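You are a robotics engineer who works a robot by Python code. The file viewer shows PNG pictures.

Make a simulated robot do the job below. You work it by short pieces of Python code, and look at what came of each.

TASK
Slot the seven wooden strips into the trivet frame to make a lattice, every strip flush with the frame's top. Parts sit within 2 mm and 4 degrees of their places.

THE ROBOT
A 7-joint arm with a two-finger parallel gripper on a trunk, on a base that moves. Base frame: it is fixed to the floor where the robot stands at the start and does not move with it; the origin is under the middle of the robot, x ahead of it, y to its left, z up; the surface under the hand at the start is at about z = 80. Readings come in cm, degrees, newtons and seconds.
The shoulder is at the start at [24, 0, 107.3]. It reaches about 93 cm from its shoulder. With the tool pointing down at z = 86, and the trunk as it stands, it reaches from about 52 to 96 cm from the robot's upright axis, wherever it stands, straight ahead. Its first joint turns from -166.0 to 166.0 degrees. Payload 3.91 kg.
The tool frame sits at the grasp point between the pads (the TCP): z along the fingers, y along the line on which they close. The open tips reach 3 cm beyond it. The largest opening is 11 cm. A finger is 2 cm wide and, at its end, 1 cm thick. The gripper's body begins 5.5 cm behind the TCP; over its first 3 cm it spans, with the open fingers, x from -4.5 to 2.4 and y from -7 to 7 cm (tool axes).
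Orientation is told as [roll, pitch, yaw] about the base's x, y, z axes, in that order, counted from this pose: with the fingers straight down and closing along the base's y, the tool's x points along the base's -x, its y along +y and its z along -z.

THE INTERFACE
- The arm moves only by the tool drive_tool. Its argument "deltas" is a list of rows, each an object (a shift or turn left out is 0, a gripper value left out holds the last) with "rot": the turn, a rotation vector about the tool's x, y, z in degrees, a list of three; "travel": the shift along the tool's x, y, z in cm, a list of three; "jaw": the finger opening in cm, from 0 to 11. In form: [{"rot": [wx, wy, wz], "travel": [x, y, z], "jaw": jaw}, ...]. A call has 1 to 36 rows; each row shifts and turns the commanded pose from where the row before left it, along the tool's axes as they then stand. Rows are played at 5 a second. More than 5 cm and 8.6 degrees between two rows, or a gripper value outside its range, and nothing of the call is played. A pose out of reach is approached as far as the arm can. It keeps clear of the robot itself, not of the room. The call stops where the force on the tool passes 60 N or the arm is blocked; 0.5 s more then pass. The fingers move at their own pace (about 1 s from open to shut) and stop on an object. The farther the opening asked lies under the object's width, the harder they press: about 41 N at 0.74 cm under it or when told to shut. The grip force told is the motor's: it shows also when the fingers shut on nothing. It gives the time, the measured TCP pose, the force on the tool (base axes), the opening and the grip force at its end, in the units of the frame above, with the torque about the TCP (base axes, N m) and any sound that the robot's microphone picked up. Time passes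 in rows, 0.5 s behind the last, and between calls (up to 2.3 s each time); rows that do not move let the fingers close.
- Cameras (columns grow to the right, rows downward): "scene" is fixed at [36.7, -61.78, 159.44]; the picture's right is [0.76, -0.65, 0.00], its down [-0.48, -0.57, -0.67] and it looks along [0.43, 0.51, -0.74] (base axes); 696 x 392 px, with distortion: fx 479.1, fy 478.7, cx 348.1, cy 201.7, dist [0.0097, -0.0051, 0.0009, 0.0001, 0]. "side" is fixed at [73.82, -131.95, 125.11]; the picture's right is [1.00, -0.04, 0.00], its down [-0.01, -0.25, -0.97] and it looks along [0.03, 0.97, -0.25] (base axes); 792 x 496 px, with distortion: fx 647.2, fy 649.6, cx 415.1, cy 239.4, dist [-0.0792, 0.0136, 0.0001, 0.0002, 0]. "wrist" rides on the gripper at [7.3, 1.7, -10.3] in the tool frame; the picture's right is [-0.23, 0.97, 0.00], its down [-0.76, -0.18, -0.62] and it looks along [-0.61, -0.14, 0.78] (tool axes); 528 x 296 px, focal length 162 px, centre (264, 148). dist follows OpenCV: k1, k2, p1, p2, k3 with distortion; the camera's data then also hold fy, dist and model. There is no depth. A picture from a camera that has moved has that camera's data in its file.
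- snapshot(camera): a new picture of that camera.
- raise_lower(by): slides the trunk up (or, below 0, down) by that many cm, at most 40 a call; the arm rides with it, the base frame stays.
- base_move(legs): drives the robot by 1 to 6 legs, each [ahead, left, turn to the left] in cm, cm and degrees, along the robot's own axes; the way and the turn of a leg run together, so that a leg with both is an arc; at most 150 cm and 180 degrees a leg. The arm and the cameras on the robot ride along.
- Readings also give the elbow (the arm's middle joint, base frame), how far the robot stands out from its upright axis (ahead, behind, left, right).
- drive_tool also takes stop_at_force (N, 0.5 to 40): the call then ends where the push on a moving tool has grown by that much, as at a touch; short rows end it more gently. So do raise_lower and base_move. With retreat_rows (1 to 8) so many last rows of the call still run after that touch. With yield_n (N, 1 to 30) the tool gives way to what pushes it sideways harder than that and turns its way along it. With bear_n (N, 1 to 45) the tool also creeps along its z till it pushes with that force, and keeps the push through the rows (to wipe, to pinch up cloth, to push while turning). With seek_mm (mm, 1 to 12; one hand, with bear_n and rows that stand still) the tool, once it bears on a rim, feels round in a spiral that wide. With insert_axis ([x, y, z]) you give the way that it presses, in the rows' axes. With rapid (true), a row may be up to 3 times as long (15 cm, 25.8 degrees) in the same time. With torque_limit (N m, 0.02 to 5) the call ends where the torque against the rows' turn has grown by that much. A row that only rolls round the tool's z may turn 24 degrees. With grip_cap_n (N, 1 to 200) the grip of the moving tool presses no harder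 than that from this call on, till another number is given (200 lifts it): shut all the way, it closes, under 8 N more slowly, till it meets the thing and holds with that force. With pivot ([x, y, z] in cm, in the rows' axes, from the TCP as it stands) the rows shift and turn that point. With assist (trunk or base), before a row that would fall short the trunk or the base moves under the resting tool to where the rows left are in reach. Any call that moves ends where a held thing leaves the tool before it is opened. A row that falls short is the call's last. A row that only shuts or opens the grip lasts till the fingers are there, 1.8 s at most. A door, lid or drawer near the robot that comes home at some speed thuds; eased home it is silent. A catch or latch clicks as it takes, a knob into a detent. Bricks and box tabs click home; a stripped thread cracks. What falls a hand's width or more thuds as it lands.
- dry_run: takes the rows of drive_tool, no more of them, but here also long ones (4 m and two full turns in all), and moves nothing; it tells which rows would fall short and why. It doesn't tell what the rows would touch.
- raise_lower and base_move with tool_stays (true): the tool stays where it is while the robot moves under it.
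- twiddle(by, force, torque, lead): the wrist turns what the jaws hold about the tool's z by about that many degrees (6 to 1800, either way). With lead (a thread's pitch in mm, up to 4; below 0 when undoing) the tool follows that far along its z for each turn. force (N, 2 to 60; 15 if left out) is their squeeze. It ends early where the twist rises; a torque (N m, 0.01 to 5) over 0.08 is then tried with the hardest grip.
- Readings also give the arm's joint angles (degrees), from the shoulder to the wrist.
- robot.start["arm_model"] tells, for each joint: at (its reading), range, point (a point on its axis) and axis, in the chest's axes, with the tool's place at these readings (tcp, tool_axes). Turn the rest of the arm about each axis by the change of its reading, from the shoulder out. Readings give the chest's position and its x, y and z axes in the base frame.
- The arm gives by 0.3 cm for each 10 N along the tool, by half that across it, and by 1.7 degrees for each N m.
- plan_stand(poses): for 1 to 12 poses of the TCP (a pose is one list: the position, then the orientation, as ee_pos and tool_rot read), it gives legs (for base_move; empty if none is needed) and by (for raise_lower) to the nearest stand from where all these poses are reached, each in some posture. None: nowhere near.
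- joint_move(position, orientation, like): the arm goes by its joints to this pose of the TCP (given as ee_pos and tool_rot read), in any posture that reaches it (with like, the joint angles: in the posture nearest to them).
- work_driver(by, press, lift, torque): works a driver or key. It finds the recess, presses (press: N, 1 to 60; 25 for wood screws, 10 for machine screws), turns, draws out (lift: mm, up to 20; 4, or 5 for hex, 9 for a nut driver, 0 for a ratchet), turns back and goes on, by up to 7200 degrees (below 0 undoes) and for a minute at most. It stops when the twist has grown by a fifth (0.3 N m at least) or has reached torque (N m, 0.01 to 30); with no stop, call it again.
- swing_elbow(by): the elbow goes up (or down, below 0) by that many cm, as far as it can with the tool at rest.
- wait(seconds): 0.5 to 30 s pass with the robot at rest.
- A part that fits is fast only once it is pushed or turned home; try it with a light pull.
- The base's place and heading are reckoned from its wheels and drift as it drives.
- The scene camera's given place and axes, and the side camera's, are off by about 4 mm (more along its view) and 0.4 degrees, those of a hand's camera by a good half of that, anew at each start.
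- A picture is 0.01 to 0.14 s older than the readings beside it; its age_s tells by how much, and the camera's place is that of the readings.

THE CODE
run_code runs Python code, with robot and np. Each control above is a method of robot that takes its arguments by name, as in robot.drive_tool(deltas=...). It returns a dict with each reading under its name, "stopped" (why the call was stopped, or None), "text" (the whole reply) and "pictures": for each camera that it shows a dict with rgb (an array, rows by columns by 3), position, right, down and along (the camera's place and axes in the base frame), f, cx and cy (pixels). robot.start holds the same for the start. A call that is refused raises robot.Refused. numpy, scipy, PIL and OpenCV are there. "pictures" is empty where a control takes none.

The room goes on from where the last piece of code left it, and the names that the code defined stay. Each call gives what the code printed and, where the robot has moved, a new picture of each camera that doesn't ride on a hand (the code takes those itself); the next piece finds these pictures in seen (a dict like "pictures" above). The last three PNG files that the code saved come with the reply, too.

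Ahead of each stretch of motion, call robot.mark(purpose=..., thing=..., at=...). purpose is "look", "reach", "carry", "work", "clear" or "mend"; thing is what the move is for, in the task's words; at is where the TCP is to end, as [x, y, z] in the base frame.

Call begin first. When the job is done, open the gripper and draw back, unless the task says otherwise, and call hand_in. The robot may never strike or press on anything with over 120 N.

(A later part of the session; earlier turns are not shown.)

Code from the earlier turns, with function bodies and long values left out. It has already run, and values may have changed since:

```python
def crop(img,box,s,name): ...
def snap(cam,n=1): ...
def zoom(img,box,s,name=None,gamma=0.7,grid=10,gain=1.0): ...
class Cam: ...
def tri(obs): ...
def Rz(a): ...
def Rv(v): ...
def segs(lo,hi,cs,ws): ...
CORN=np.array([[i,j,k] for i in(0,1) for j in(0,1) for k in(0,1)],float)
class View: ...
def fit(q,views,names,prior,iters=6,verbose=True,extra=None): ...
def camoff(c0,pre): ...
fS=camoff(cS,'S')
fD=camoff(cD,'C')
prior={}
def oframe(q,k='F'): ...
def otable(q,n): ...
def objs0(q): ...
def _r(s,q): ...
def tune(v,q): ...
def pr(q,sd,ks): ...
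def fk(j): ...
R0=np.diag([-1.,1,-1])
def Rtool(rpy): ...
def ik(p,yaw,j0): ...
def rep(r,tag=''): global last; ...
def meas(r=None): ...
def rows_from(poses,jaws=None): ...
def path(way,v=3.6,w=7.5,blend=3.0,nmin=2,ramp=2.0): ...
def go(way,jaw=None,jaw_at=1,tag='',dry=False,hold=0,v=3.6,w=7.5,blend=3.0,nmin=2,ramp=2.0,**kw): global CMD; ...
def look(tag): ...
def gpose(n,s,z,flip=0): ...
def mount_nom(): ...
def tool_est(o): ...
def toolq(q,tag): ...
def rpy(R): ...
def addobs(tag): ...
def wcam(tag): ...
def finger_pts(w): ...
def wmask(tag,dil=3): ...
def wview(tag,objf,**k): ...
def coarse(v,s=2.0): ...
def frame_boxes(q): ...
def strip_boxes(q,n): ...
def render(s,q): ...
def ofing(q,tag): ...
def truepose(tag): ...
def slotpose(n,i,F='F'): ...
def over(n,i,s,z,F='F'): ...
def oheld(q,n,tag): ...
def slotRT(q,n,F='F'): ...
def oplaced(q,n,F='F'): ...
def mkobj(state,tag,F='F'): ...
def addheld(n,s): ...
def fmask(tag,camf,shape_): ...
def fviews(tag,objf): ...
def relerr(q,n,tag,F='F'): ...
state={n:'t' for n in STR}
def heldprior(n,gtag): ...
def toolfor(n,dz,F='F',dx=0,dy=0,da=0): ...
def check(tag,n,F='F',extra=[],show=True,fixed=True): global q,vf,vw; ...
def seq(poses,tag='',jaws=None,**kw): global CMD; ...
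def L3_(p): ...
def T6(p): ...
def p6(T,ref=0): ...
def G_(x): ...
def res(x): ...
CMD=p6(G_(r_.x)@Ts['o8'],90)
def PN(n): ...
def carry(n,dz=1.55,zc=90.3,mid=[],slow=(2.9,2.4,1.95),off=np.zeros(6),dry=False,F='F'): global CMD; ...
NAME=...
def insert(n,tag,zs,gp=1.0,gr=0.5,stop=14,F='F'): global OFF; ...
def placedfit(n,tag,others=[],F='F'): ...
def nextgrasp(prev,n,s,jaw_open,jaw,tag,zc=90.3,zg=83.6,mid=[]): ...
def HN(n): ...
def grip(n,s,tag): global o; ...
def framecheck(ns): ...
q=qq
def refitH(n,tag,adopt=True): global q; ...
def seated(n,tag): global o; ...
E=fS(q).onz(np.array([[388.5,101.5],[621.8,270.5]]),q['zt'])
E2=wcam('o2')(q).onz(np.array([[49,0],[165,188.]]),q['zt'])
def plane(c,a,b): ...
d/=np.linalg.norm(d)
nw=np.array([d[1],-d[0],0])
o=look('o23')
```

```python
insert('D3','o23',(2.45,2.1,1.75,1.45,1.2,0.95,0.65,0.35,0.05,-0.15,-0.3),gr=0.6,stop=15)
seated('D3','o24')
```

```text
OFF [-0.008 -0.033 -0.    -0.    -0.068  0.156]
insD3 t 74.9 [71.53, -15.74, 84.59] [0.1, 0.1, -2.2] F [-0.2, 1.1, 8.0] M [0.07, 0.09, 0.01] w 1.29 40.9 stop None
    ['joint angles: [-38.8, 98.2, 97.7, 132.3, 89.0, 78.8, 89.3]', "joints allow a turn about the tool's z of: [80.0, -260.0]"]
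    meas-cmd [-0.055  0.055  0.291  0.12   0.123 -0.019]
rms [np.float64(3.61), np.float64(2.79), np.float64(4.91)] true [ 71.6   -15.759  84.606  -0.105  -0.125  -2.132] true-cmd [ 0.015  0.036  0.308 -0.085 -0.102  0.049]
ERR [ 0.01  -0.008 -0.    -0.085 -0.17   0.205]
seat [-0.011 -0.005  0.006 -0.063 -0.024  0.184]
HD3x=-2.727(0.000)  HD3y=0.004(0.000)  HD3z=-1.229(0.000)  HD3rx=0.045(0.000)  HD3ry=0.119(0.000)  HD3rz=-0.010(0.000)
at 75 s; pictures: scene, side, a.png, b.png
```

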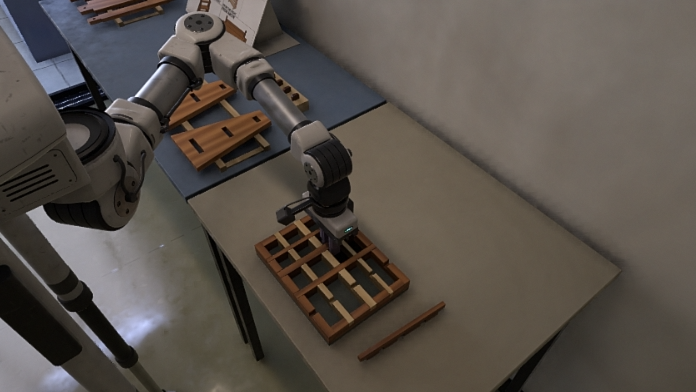

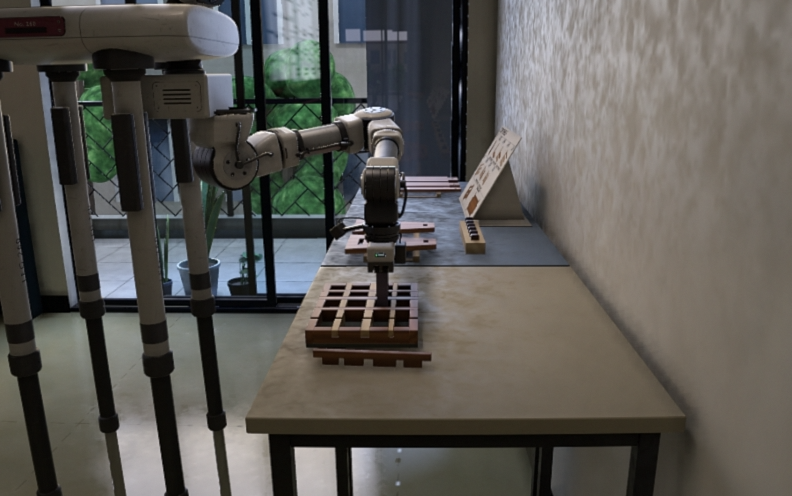

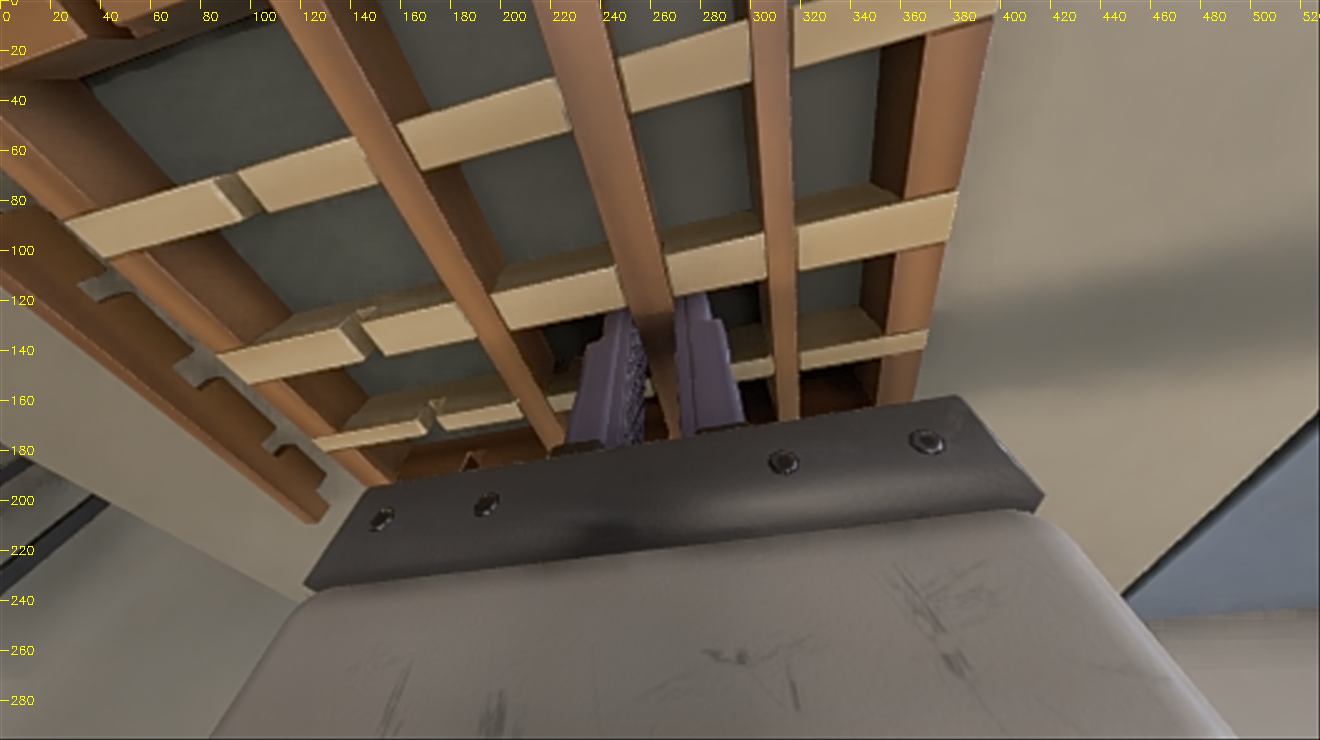

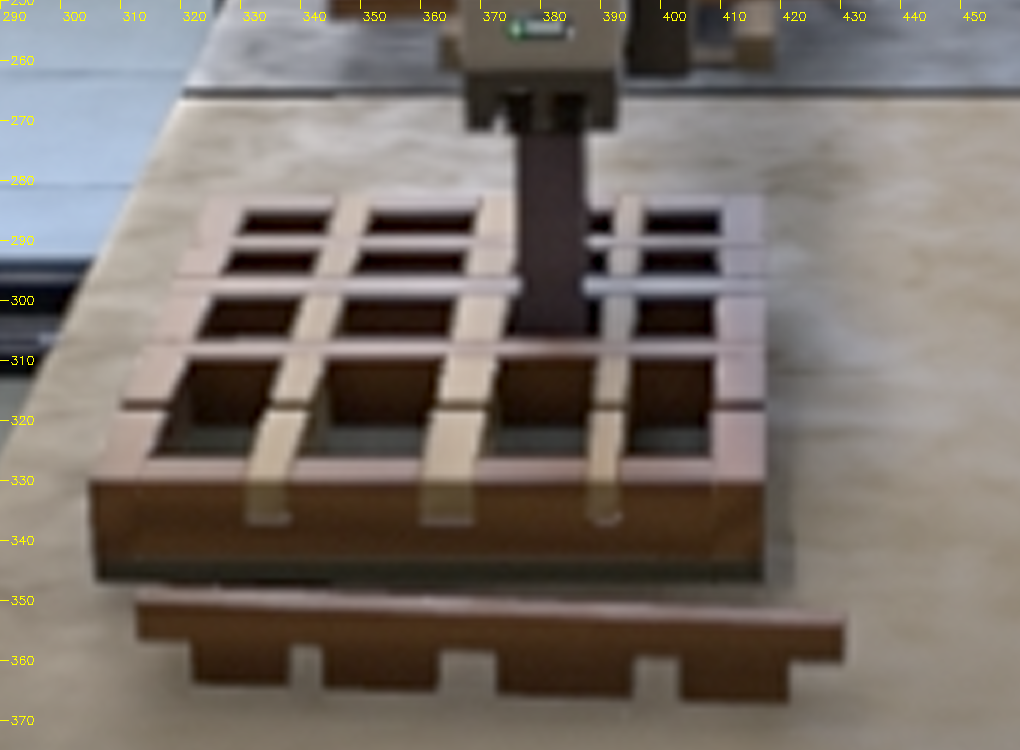

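```python
FLIP={'D4':-180}
def oheld(q,n,tag):
    R,p=toolq(q,tag); Rb=R@R0.T@Rz(-FLIP.get(n,0))
    return (n,Rb@Rv([q['H'+n+'r'+k] for k in'xyz']),p+Rb@np.array([q['H'+n+k] for k in'xyz']),strip_boxes(q,n))
def toolfor(n,dz,F='F'):
    Rs,ts=slotRT(q,n,F); ts=ts+Rs@[0,0,dz]; Rb=Rs@Rv([q['H'+n+'r'+k] for k in'xyz']).T
    p=ts-Rb@np.array([q['H'+n+k] for k in'xyz']); return np.r_[p,rpy(Rb@Rz(FLIP.get(n,0))@R0)]
def gpose(n,s,z):
    a=q[n+'a']; return np.array([q[n+'x']+s*np.cos(np.radians(a)),q[n+'y']+s*np.sin(np.radians(a)),z,0,0,a+FLIP.get(n,0)])
def heldprior(n,gtag):
    tp=truepose(gtag); prior['H'+n+'rx']=(0,0.06); prior['H'+n+'ry']=(-tp[4]*0.7*(-1 if n in FLIP else 1),0.06); prior['H'+n+'z']=(q['zt']+q['h']-tp[2],0.1)
addheld('D4',-1.55); print(gpose('D4',-1.55,83.6),toolfor('D4',0))
CMD[:3]+=[0.01,0.025,0]
print(nextgrasp('D3','D4',-1.6,2.6,2.6,'o25',zc=89.8))
zoom(o['W']['img'],(0,0,528,296),2.5,'a.png',grid=20)
framecheck(['L1','L2','L3','D2','D1','D3'])
carry('D4',dz=2.7,zc=90.5,slow=(3.1,),dry=True)
```

```text
[ 71.7   -37.952  83.6     0.      0.     -6.636] [ 66.922 -25.887  84.591   0.      0.    177.675]
every row is in reach
open t 76.1 [71.53, -15.75, 84.59] [0.0, 0.1, -2.2] F [0.0, 0.0, 0.7] M [-0.01, 0.03, 0.01] w 2.6 0.0 stop None
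    ['mean force: [-0.04, 0.06, 0.1]', 'joint angles: [-38.9, 98.2, 97.6, 132.4, 88.9, 78.8, 89.3]', "joints allow a turn about the tool's z of: [80.0, -260.0]"]
atD4 t 79.1 [71.69, -37.98, 83.6] [-0.1, 0.2, -6.6] F [0.7, -0.5, -0.8] M [-0.01, 0.02, 0.03] w 2.6 0.0 stop None
    ['joint angles: [-1.4, 96.1, 99.5, 104.5, 86.2, 79.3, 84.4]', "joints allow a turn about the tool's z of: [80.0, -260.0]"]
    meas-cmd [-0.06  -0.023  0.    -0.1    0.2    0.036]
grip t 80.0 [71.69, -37.98, 83.59] [-0.1, 0.2, -6.6] F [-0.8, -0.1, 0.1] M [0.01, -0.01, 0.02] w 0.69 41.2 stop None
    ['mean force: [0.05, -0.02, -0.31]', 'joint angles: [-1.4, 96.1, 99.5, 104.5, 86.2, 79.3, 84.4]', "joints allow a turn about the tool's z of: [80.0, -260.0]"]
rms [np.float64(3.4), np.float64(3.04), np.float64(4.22)] true [ 71.782 -37.994  83.626  -0.139   0.33   -6.514] true-cmd [ 0.032 -0.036  0.026 -0.139  0.33   0.122]
HD4x=1.627(0.011)  HD4y=0.009(0.009)  HD4z=-1.242(0.007)  HD4rx=0.005(0.059)  HD4ry=0.228(0.044)  HD4rz=0.089(0.082)
True
dF [np.float64(-0.002), np.float64(0.014), np.float64(0.012)]
    L1 [-0.043  0.012  0.07  -0.421 -0.227 -0.109]
    L2 [-0.072 -0.004  0.063 -1.006 -0.214  0.056]
    L3 [-0.078  0.007  0.04  -0.493 -0.076 -0.004]
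    D2 [ 0.003 -0.072  0.053  0.345 -0.13   0.143]
    D1 [ 0.041 -0.034  0.006  0.133 -0.047  0.148]
    D3 [ 0.005 -0.082  0.047  1.733 -0.165 -0.056]
31 every row is in reach
at 80 s; pictures: scene, side, a.png
```

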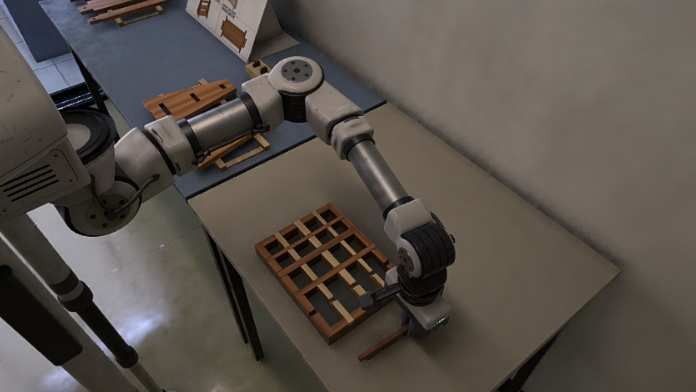

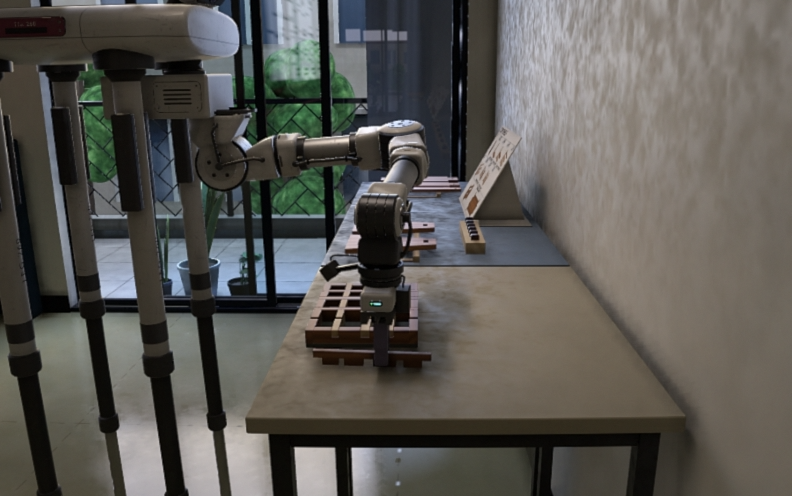

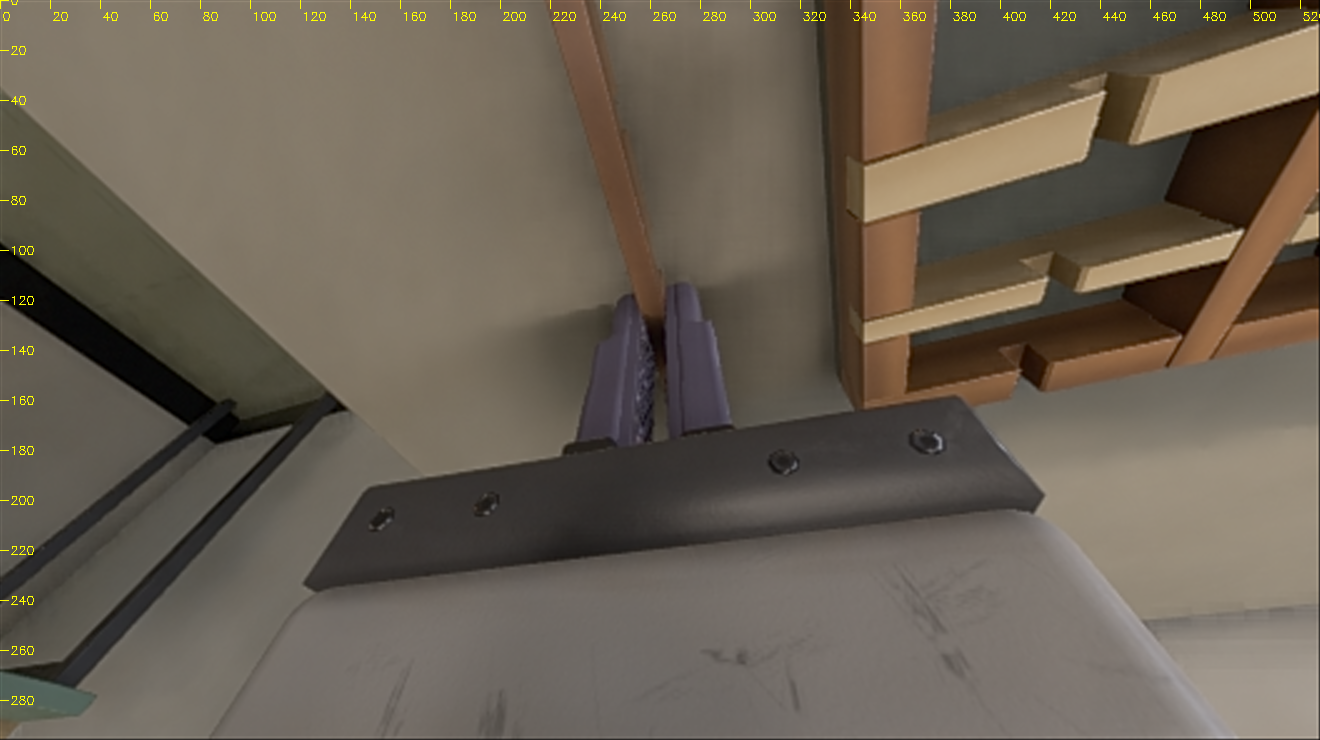

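```python
carry('D4',dz=2.75,zc=90.5,slow=(3.1,)); o=look('o26'); check('o26','D4'); prior['HD4ry']=(q['HD4ry'],0.2); refitH('D4','o26')
zoom(o['W']['img'],(0,0,528,296),2.5,'a.png',grid=20); vf[1].overlay(q,'b.png',box=(295,260,440,370),S=7)
```

```text
31 every row is in reach
carryD4 t 86.6 [66.79, -25.86, 87.28] [0.0, 0.3, 177.5] F [0.5, 0.0, -0.8] M [0.0, 0.0, 0.02] w 0.69 41.4 stop None
    ['joint angles: [-19.9, 105.1, 96.4, 129.1, 82.3, 75.7, -105.0]', "joints allow a turn about the tool's z of: [270.0, -70.0]"]
    meas-cmd [-0.05   0.031 -0.069 -0.005  0.072 -0.086]
rms [np.float64(3.58), np.float64(2.78), np.float64(4.87)] true [ 66.895 -25.909  87.361   0.082   0.16  177.538] true-cmd [ 0.055 -0.018  0.012  0.077 -0.068 -0.048]
ERR [ 0.054 -0.019  2.76  -0.076  0.068 -0.048]
refit [ 0.004 -0.009  2.767 -0.104  0.032 -0.028]
HD4x=1.576(0.000)  HD4y=0.020(0.000)  HD4z=-1.229(0.000)  HD4rx=-0.044(0.000)  HD4ry=0.188(0.000)  HD4rz=0.107(0.000)
at 87 s; pictures: scene, side, a.png, b.png
```

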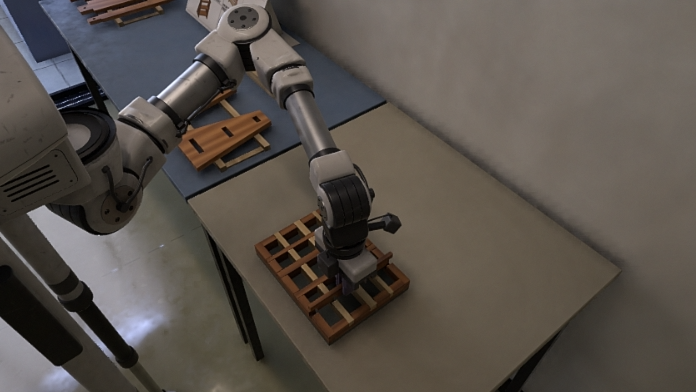

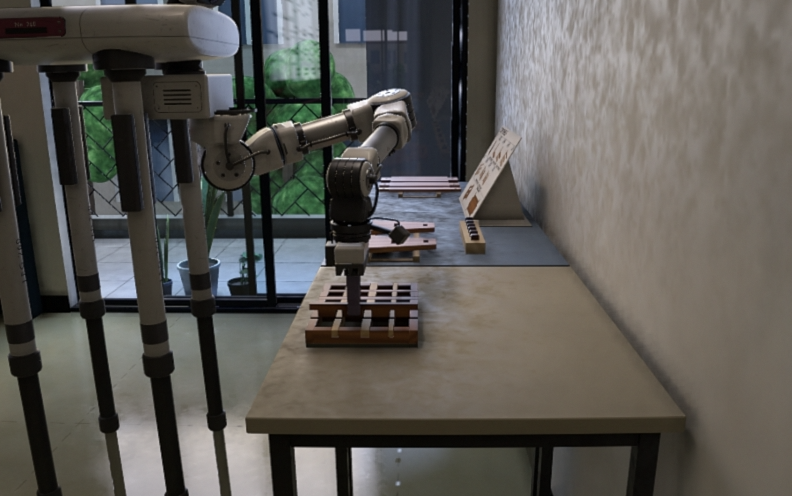

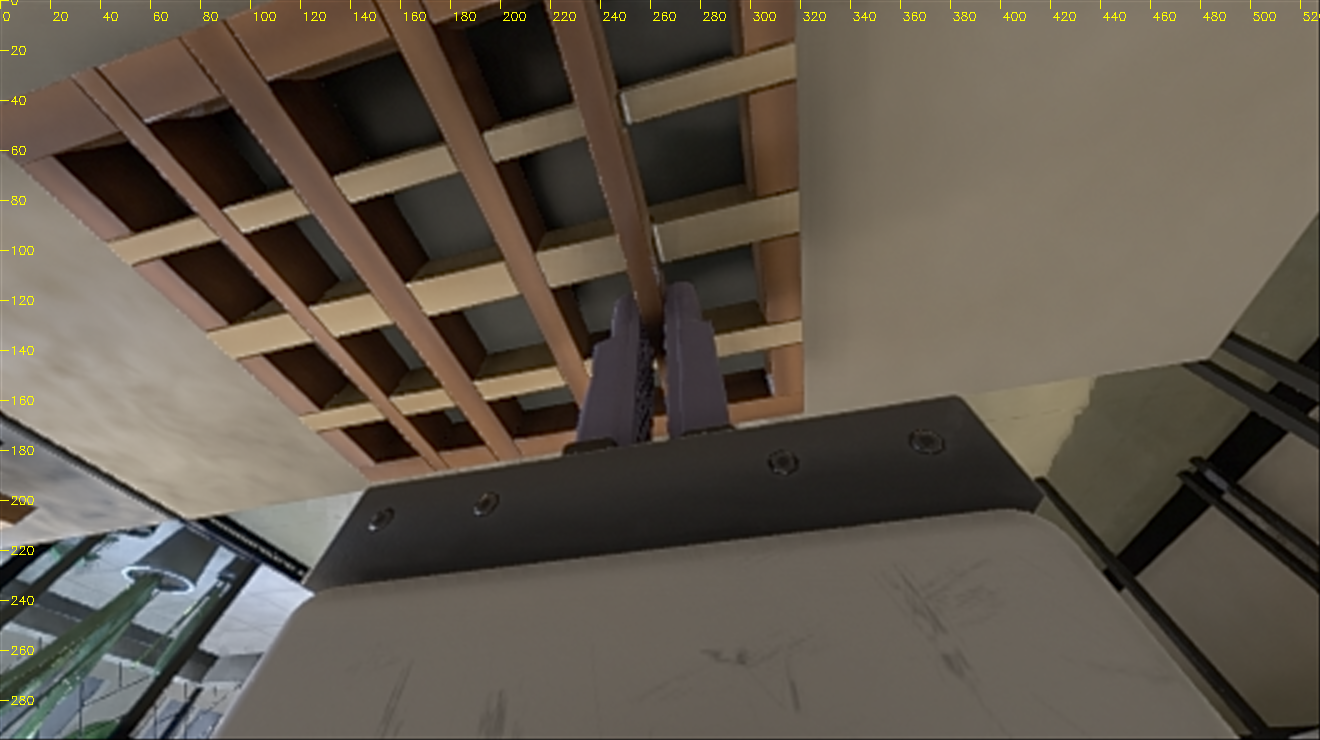

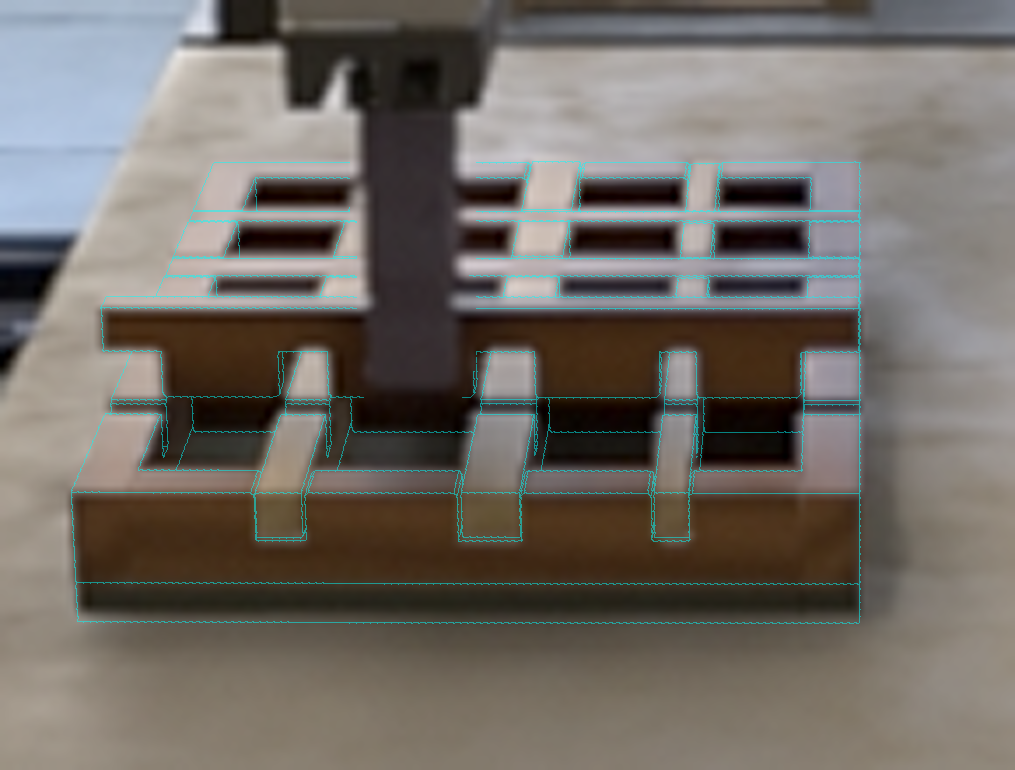

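```python
insert('D4','o26',(2.45,2.1,1.75,1.45,1.2,0.95,0.65,0.35,0.05,-0.15,-0.3),gr=0.6,stop=15)
seated('D4','o27')
```

```text
OFF [-0.055  0.019 -0.    -0.     0.044  0.027]
insD4 t 89.0 [66.87, -25.85, 84.58] [0.0, 0.2, 177.5] F [1.1, 0.6, 8.7] M [0.04, 0.07, 0.04] w 0.69 40.6 stop None
    ['joint angles: [-18.9, 103.2, 100.4, 129.0, 86.2, 73.8, -105.9]', "joints allow a turn about the tool's z of: [270.0, -70.0]"]
    meas-cmd [ 0.034  0.035  0.292  0.045 -0.031 -0.095]
rms [np.float64(4.02), np.float64(2.77), np.float64(6.12)] true [ 66.867 -25.918  84.61    0.077   0.137 177.556] true-cmd [ 0.031 -0.034  0.321  0.122 -0.094 -0.04 ]
ERR [-0.024 -0.018  0.02  -0.121  0.05  -0.013]
seat [-0.054 -0.009  0.027 -0.077  0.068 -0.038]
HD4x=1.546(0.000)  HD4y=0.030(0.000)  HD4z=-1.221(0.000)  HD4rx=-0.005(0.000)  HD4ry=0.212(0.000)  HD4rz=0.078(0.000)
at 89 s; pictures: scene, side, a.png, b.png
```

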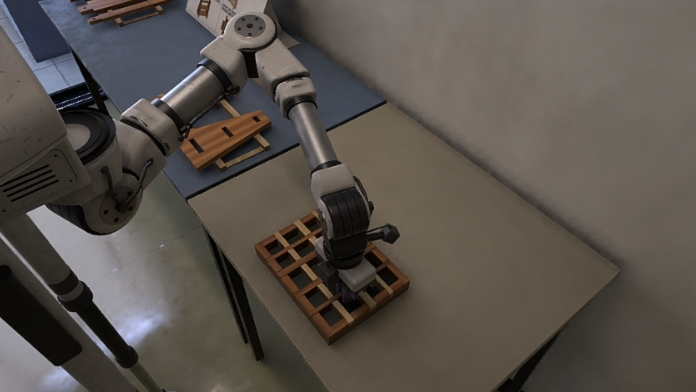

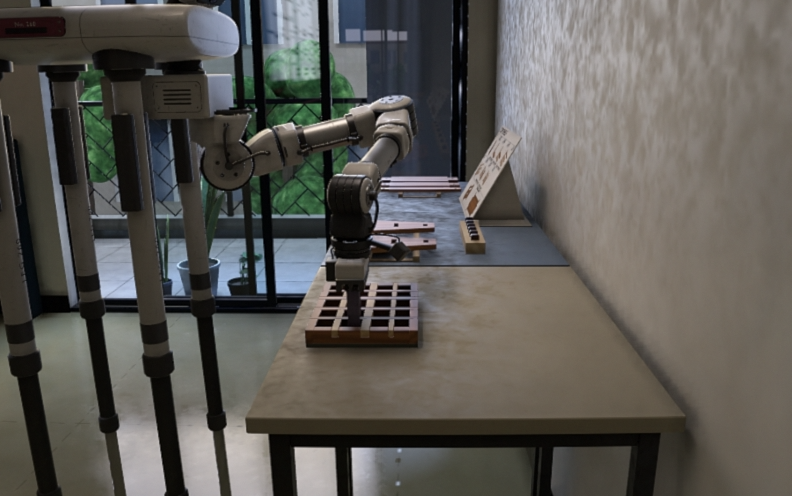

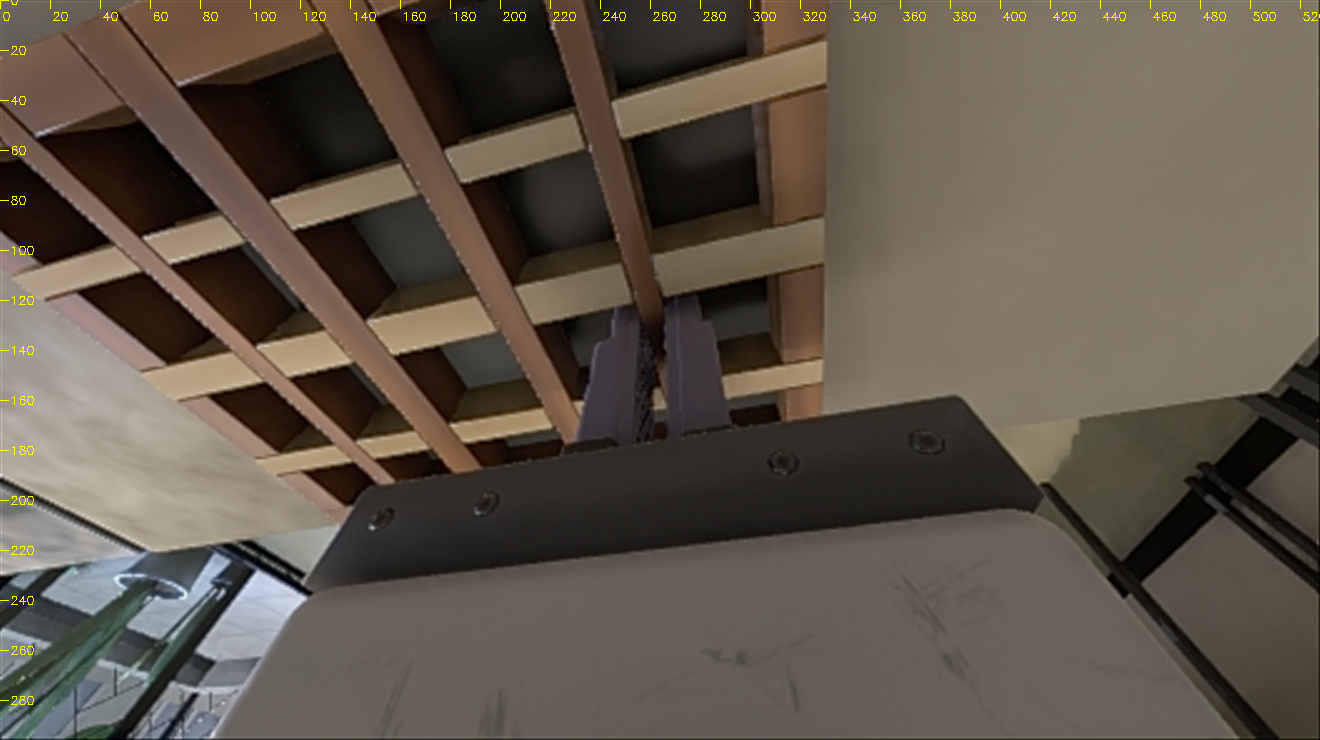

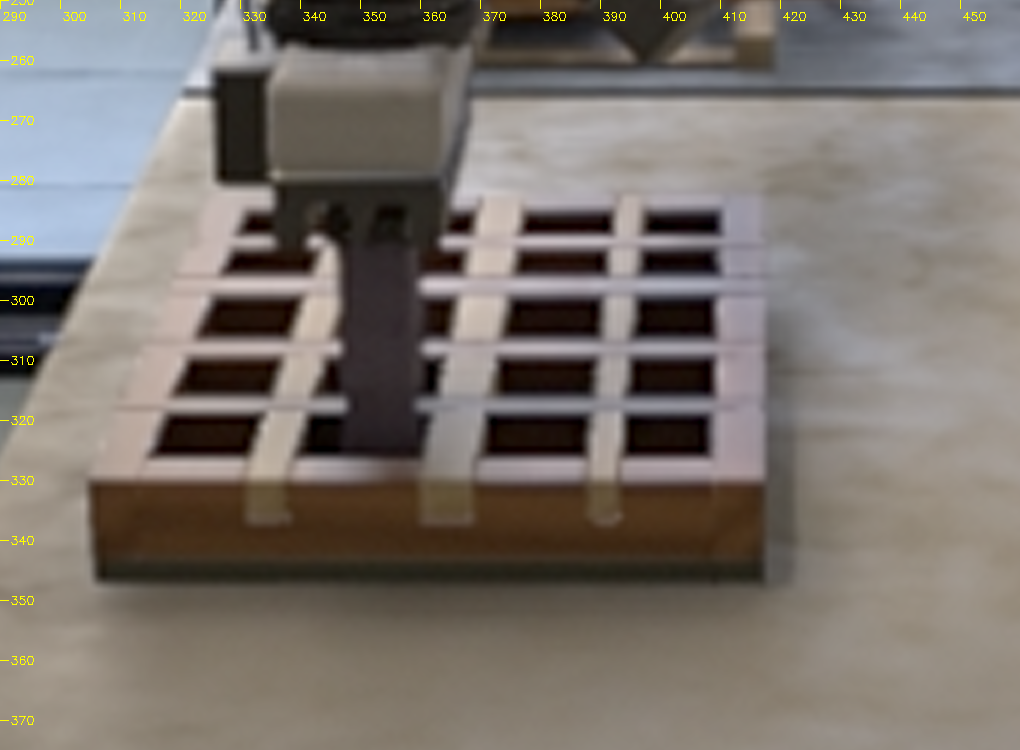

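```python
up=CMD.copy(); up[2]=92; up[3:5]=0; end=up.copy(); end[:3]=[79,-16,100]
go([up,end],dry=True)
robot.mark(purpose='clear',thing=NAME['D4'],at=L3_(end))
rep(robot.drive_tool(deltas=[dict(jaw=2.3)]),'open'); state['D4']='p'
if last['width']>2:
    go([up,end],jaw=8.0,jaw_at=5,v=3.2,ramp=3.0,tag='clear'); o=look('o28'); check('o28',None,fixed=False)
    qq=placedfit('D4','o28',['L1','L2','L3','D1','D2','D3'])
    zoom(o['W']['img'],(100,0,440,200),4,'a.png',grid=20);zoom(o['D']['img'],(290,265,440,360),8,'b.png'); zoom(o['S']['img'],(240,190,425,355),6,'c.png')
```

```text
9 every row is in reach
open t 90.2 [66.85, -25.85, 84.58] [0.0, 0.2, 177.5] F [-0.4, -0.2, -0.6] M [-0.02, 0.03, 0.01] w 2.3 0.1 stop None
    ['mean force: [0.02, -0.29, 0.13]', 'joint angles: [-18.9, 103.3, 100.3, 129.1, 86.1, 73.8, -106.0]', "joints allow a turn about the tool's z of: [270.0, -70.0]"]
clear t 92.7 [79.12, -15.92, 100.07] [0.1, 0.0, 177.5] F [0.1, 0.0, -0.2] M [-0.01, -0.02, -0.02] w 7.97 0.1 stop None
    ['joint angles: [-39.0, 109.1, 81.0, 115.7, 69.0, 89.4, -75.6]', "joints allow a turn about the tool's z of: [250.0, -100.0]"]
    meas-cmd [ 0.12   0.08   0.07   0.1    0.    -0.095]
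rms [np.float64(4.58)] true [ 79.086 -16.029 100.019   0.094   0.002 177.429] true-cmd [ 0.086 -0.029  0.019  0.094  0.002 -0.166]
['Wo28'] dF [np.float64(0.0), np.float64(0.0), np.float64(0.0)]
    D4 [ 0.002 -0.006  0.026 -0.079 -0.061 -0.035]
    L1 [-0.004 -0.137  0.172  1.351 -0.231 -0.384]
    L2 [-0.004 -0.154  0.216  1.766 -0.572 -0.31 ]
    L3 [ 0.001 -0.071  0.126  0.964 -0.229 -0.071]
    D1 [ 0.114 -0.043  0.162  0.142 -0.242  0.157]
    D2 [ 0.051 -0.008  0.108  0.106  0.011  0.316]
    D3 [ 0.051  0.029  0.047  0.134 -0.118  0.025]
['So28', 'Do28'] dF [np.float64(-0.007), np.float64(0.011), np.float64(0.023)]
    D4 [-0.026 -0.047  0.042  0.296 -0.011 -0.225]
    L1 [-0.034  0.007  0.068 -0.666 -0.17  -0.14 ]
    L2 [-0.046  0.003  0.077 -1.335 -0.098 -0.009]
    L3 [-0.032  0.005  0.049 -0.836 -0.056  0.016]
    D1 [ 0.024 -0.052  0.036  0.93  -0.123  0.07 ]
    D2 [-0.002 -0.06   0.047  0.304  0.024  0.224]
    D3 [ 0.017 -0.058  0.034  2.289 -0.036 -0.021]
['Wo28', 'So28', 'Do28'] dF [np.float64(-0.015), np.float64(0.004), np.float64(0.019)]
    D4 [-0.016 -0.029  0.035  0.212  0.043 -0.138]
    L1 [-0.02  -0.01   0.037  0.475 -0.021 -0.196]
    L2 [-0.014 -0.022  0.035  0.421 -0.059 -0.003]
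    L3 [-0.017 -0.014  0.028  0.414 -0.019  0.015]
    D1 [ 0.049 -0.036  0.031  0.83  -0.082  0.15 ]
    D2 [ 0.013 -0.046  0.042  0.363  0.07   0.304]
    D3 [ 0.029 -0.031  0.028  2.354  0.014  0.081]
at 93 s; pictures: scene, side, a.png, b.png, c.png
```

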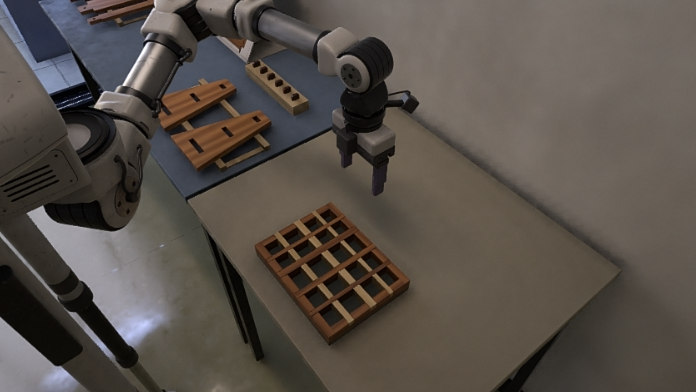

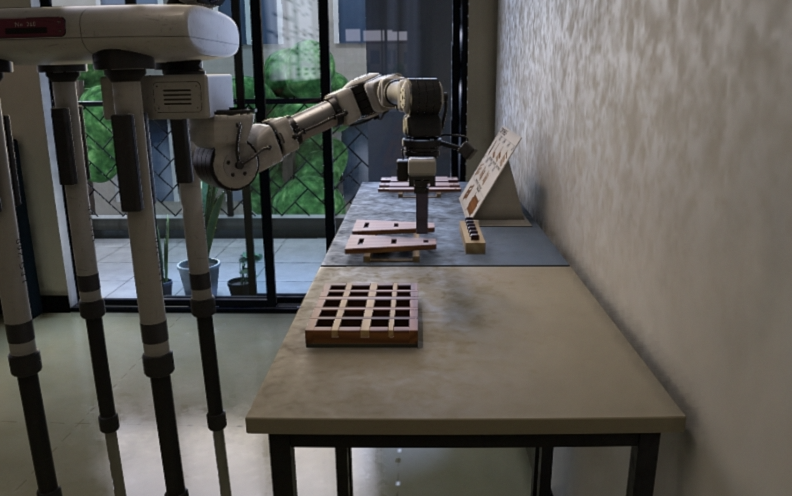

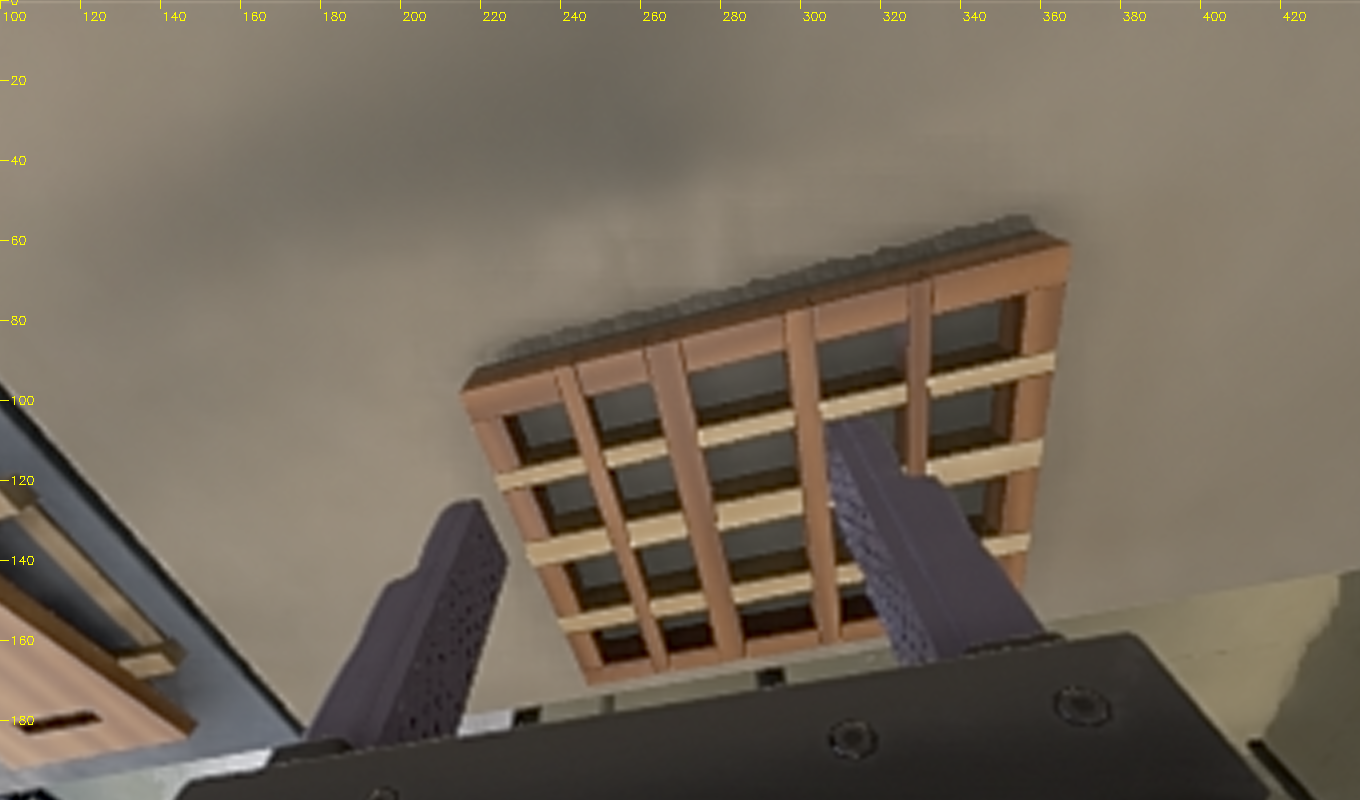

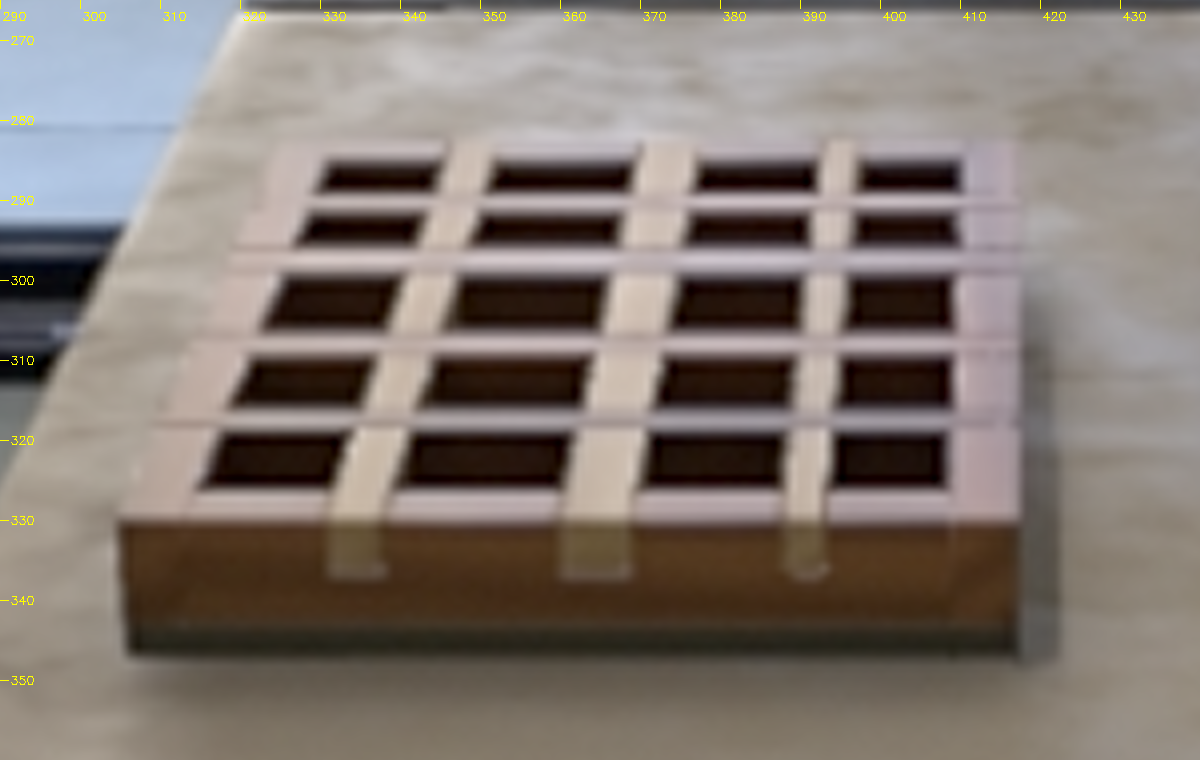

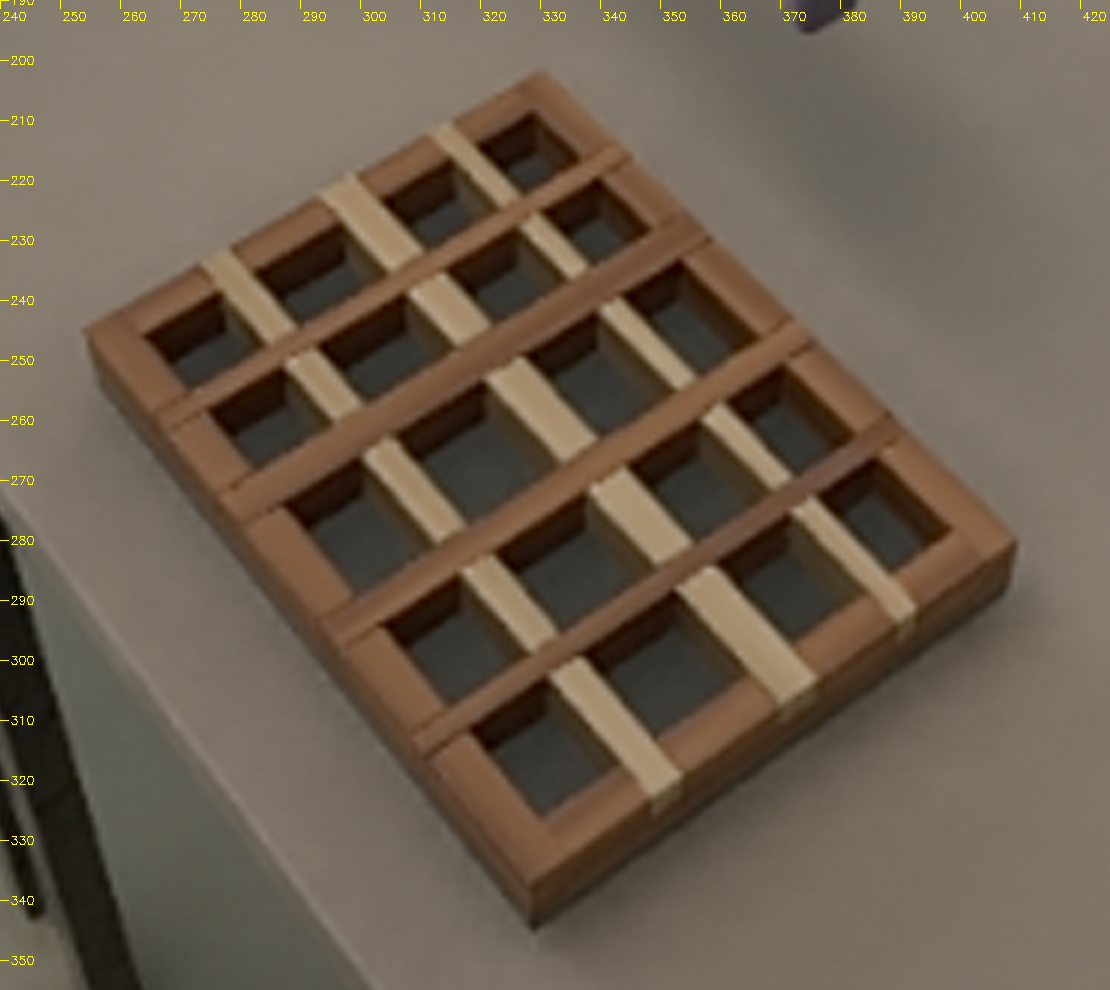

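Request:
hand_in()

```text
Handed in.
```

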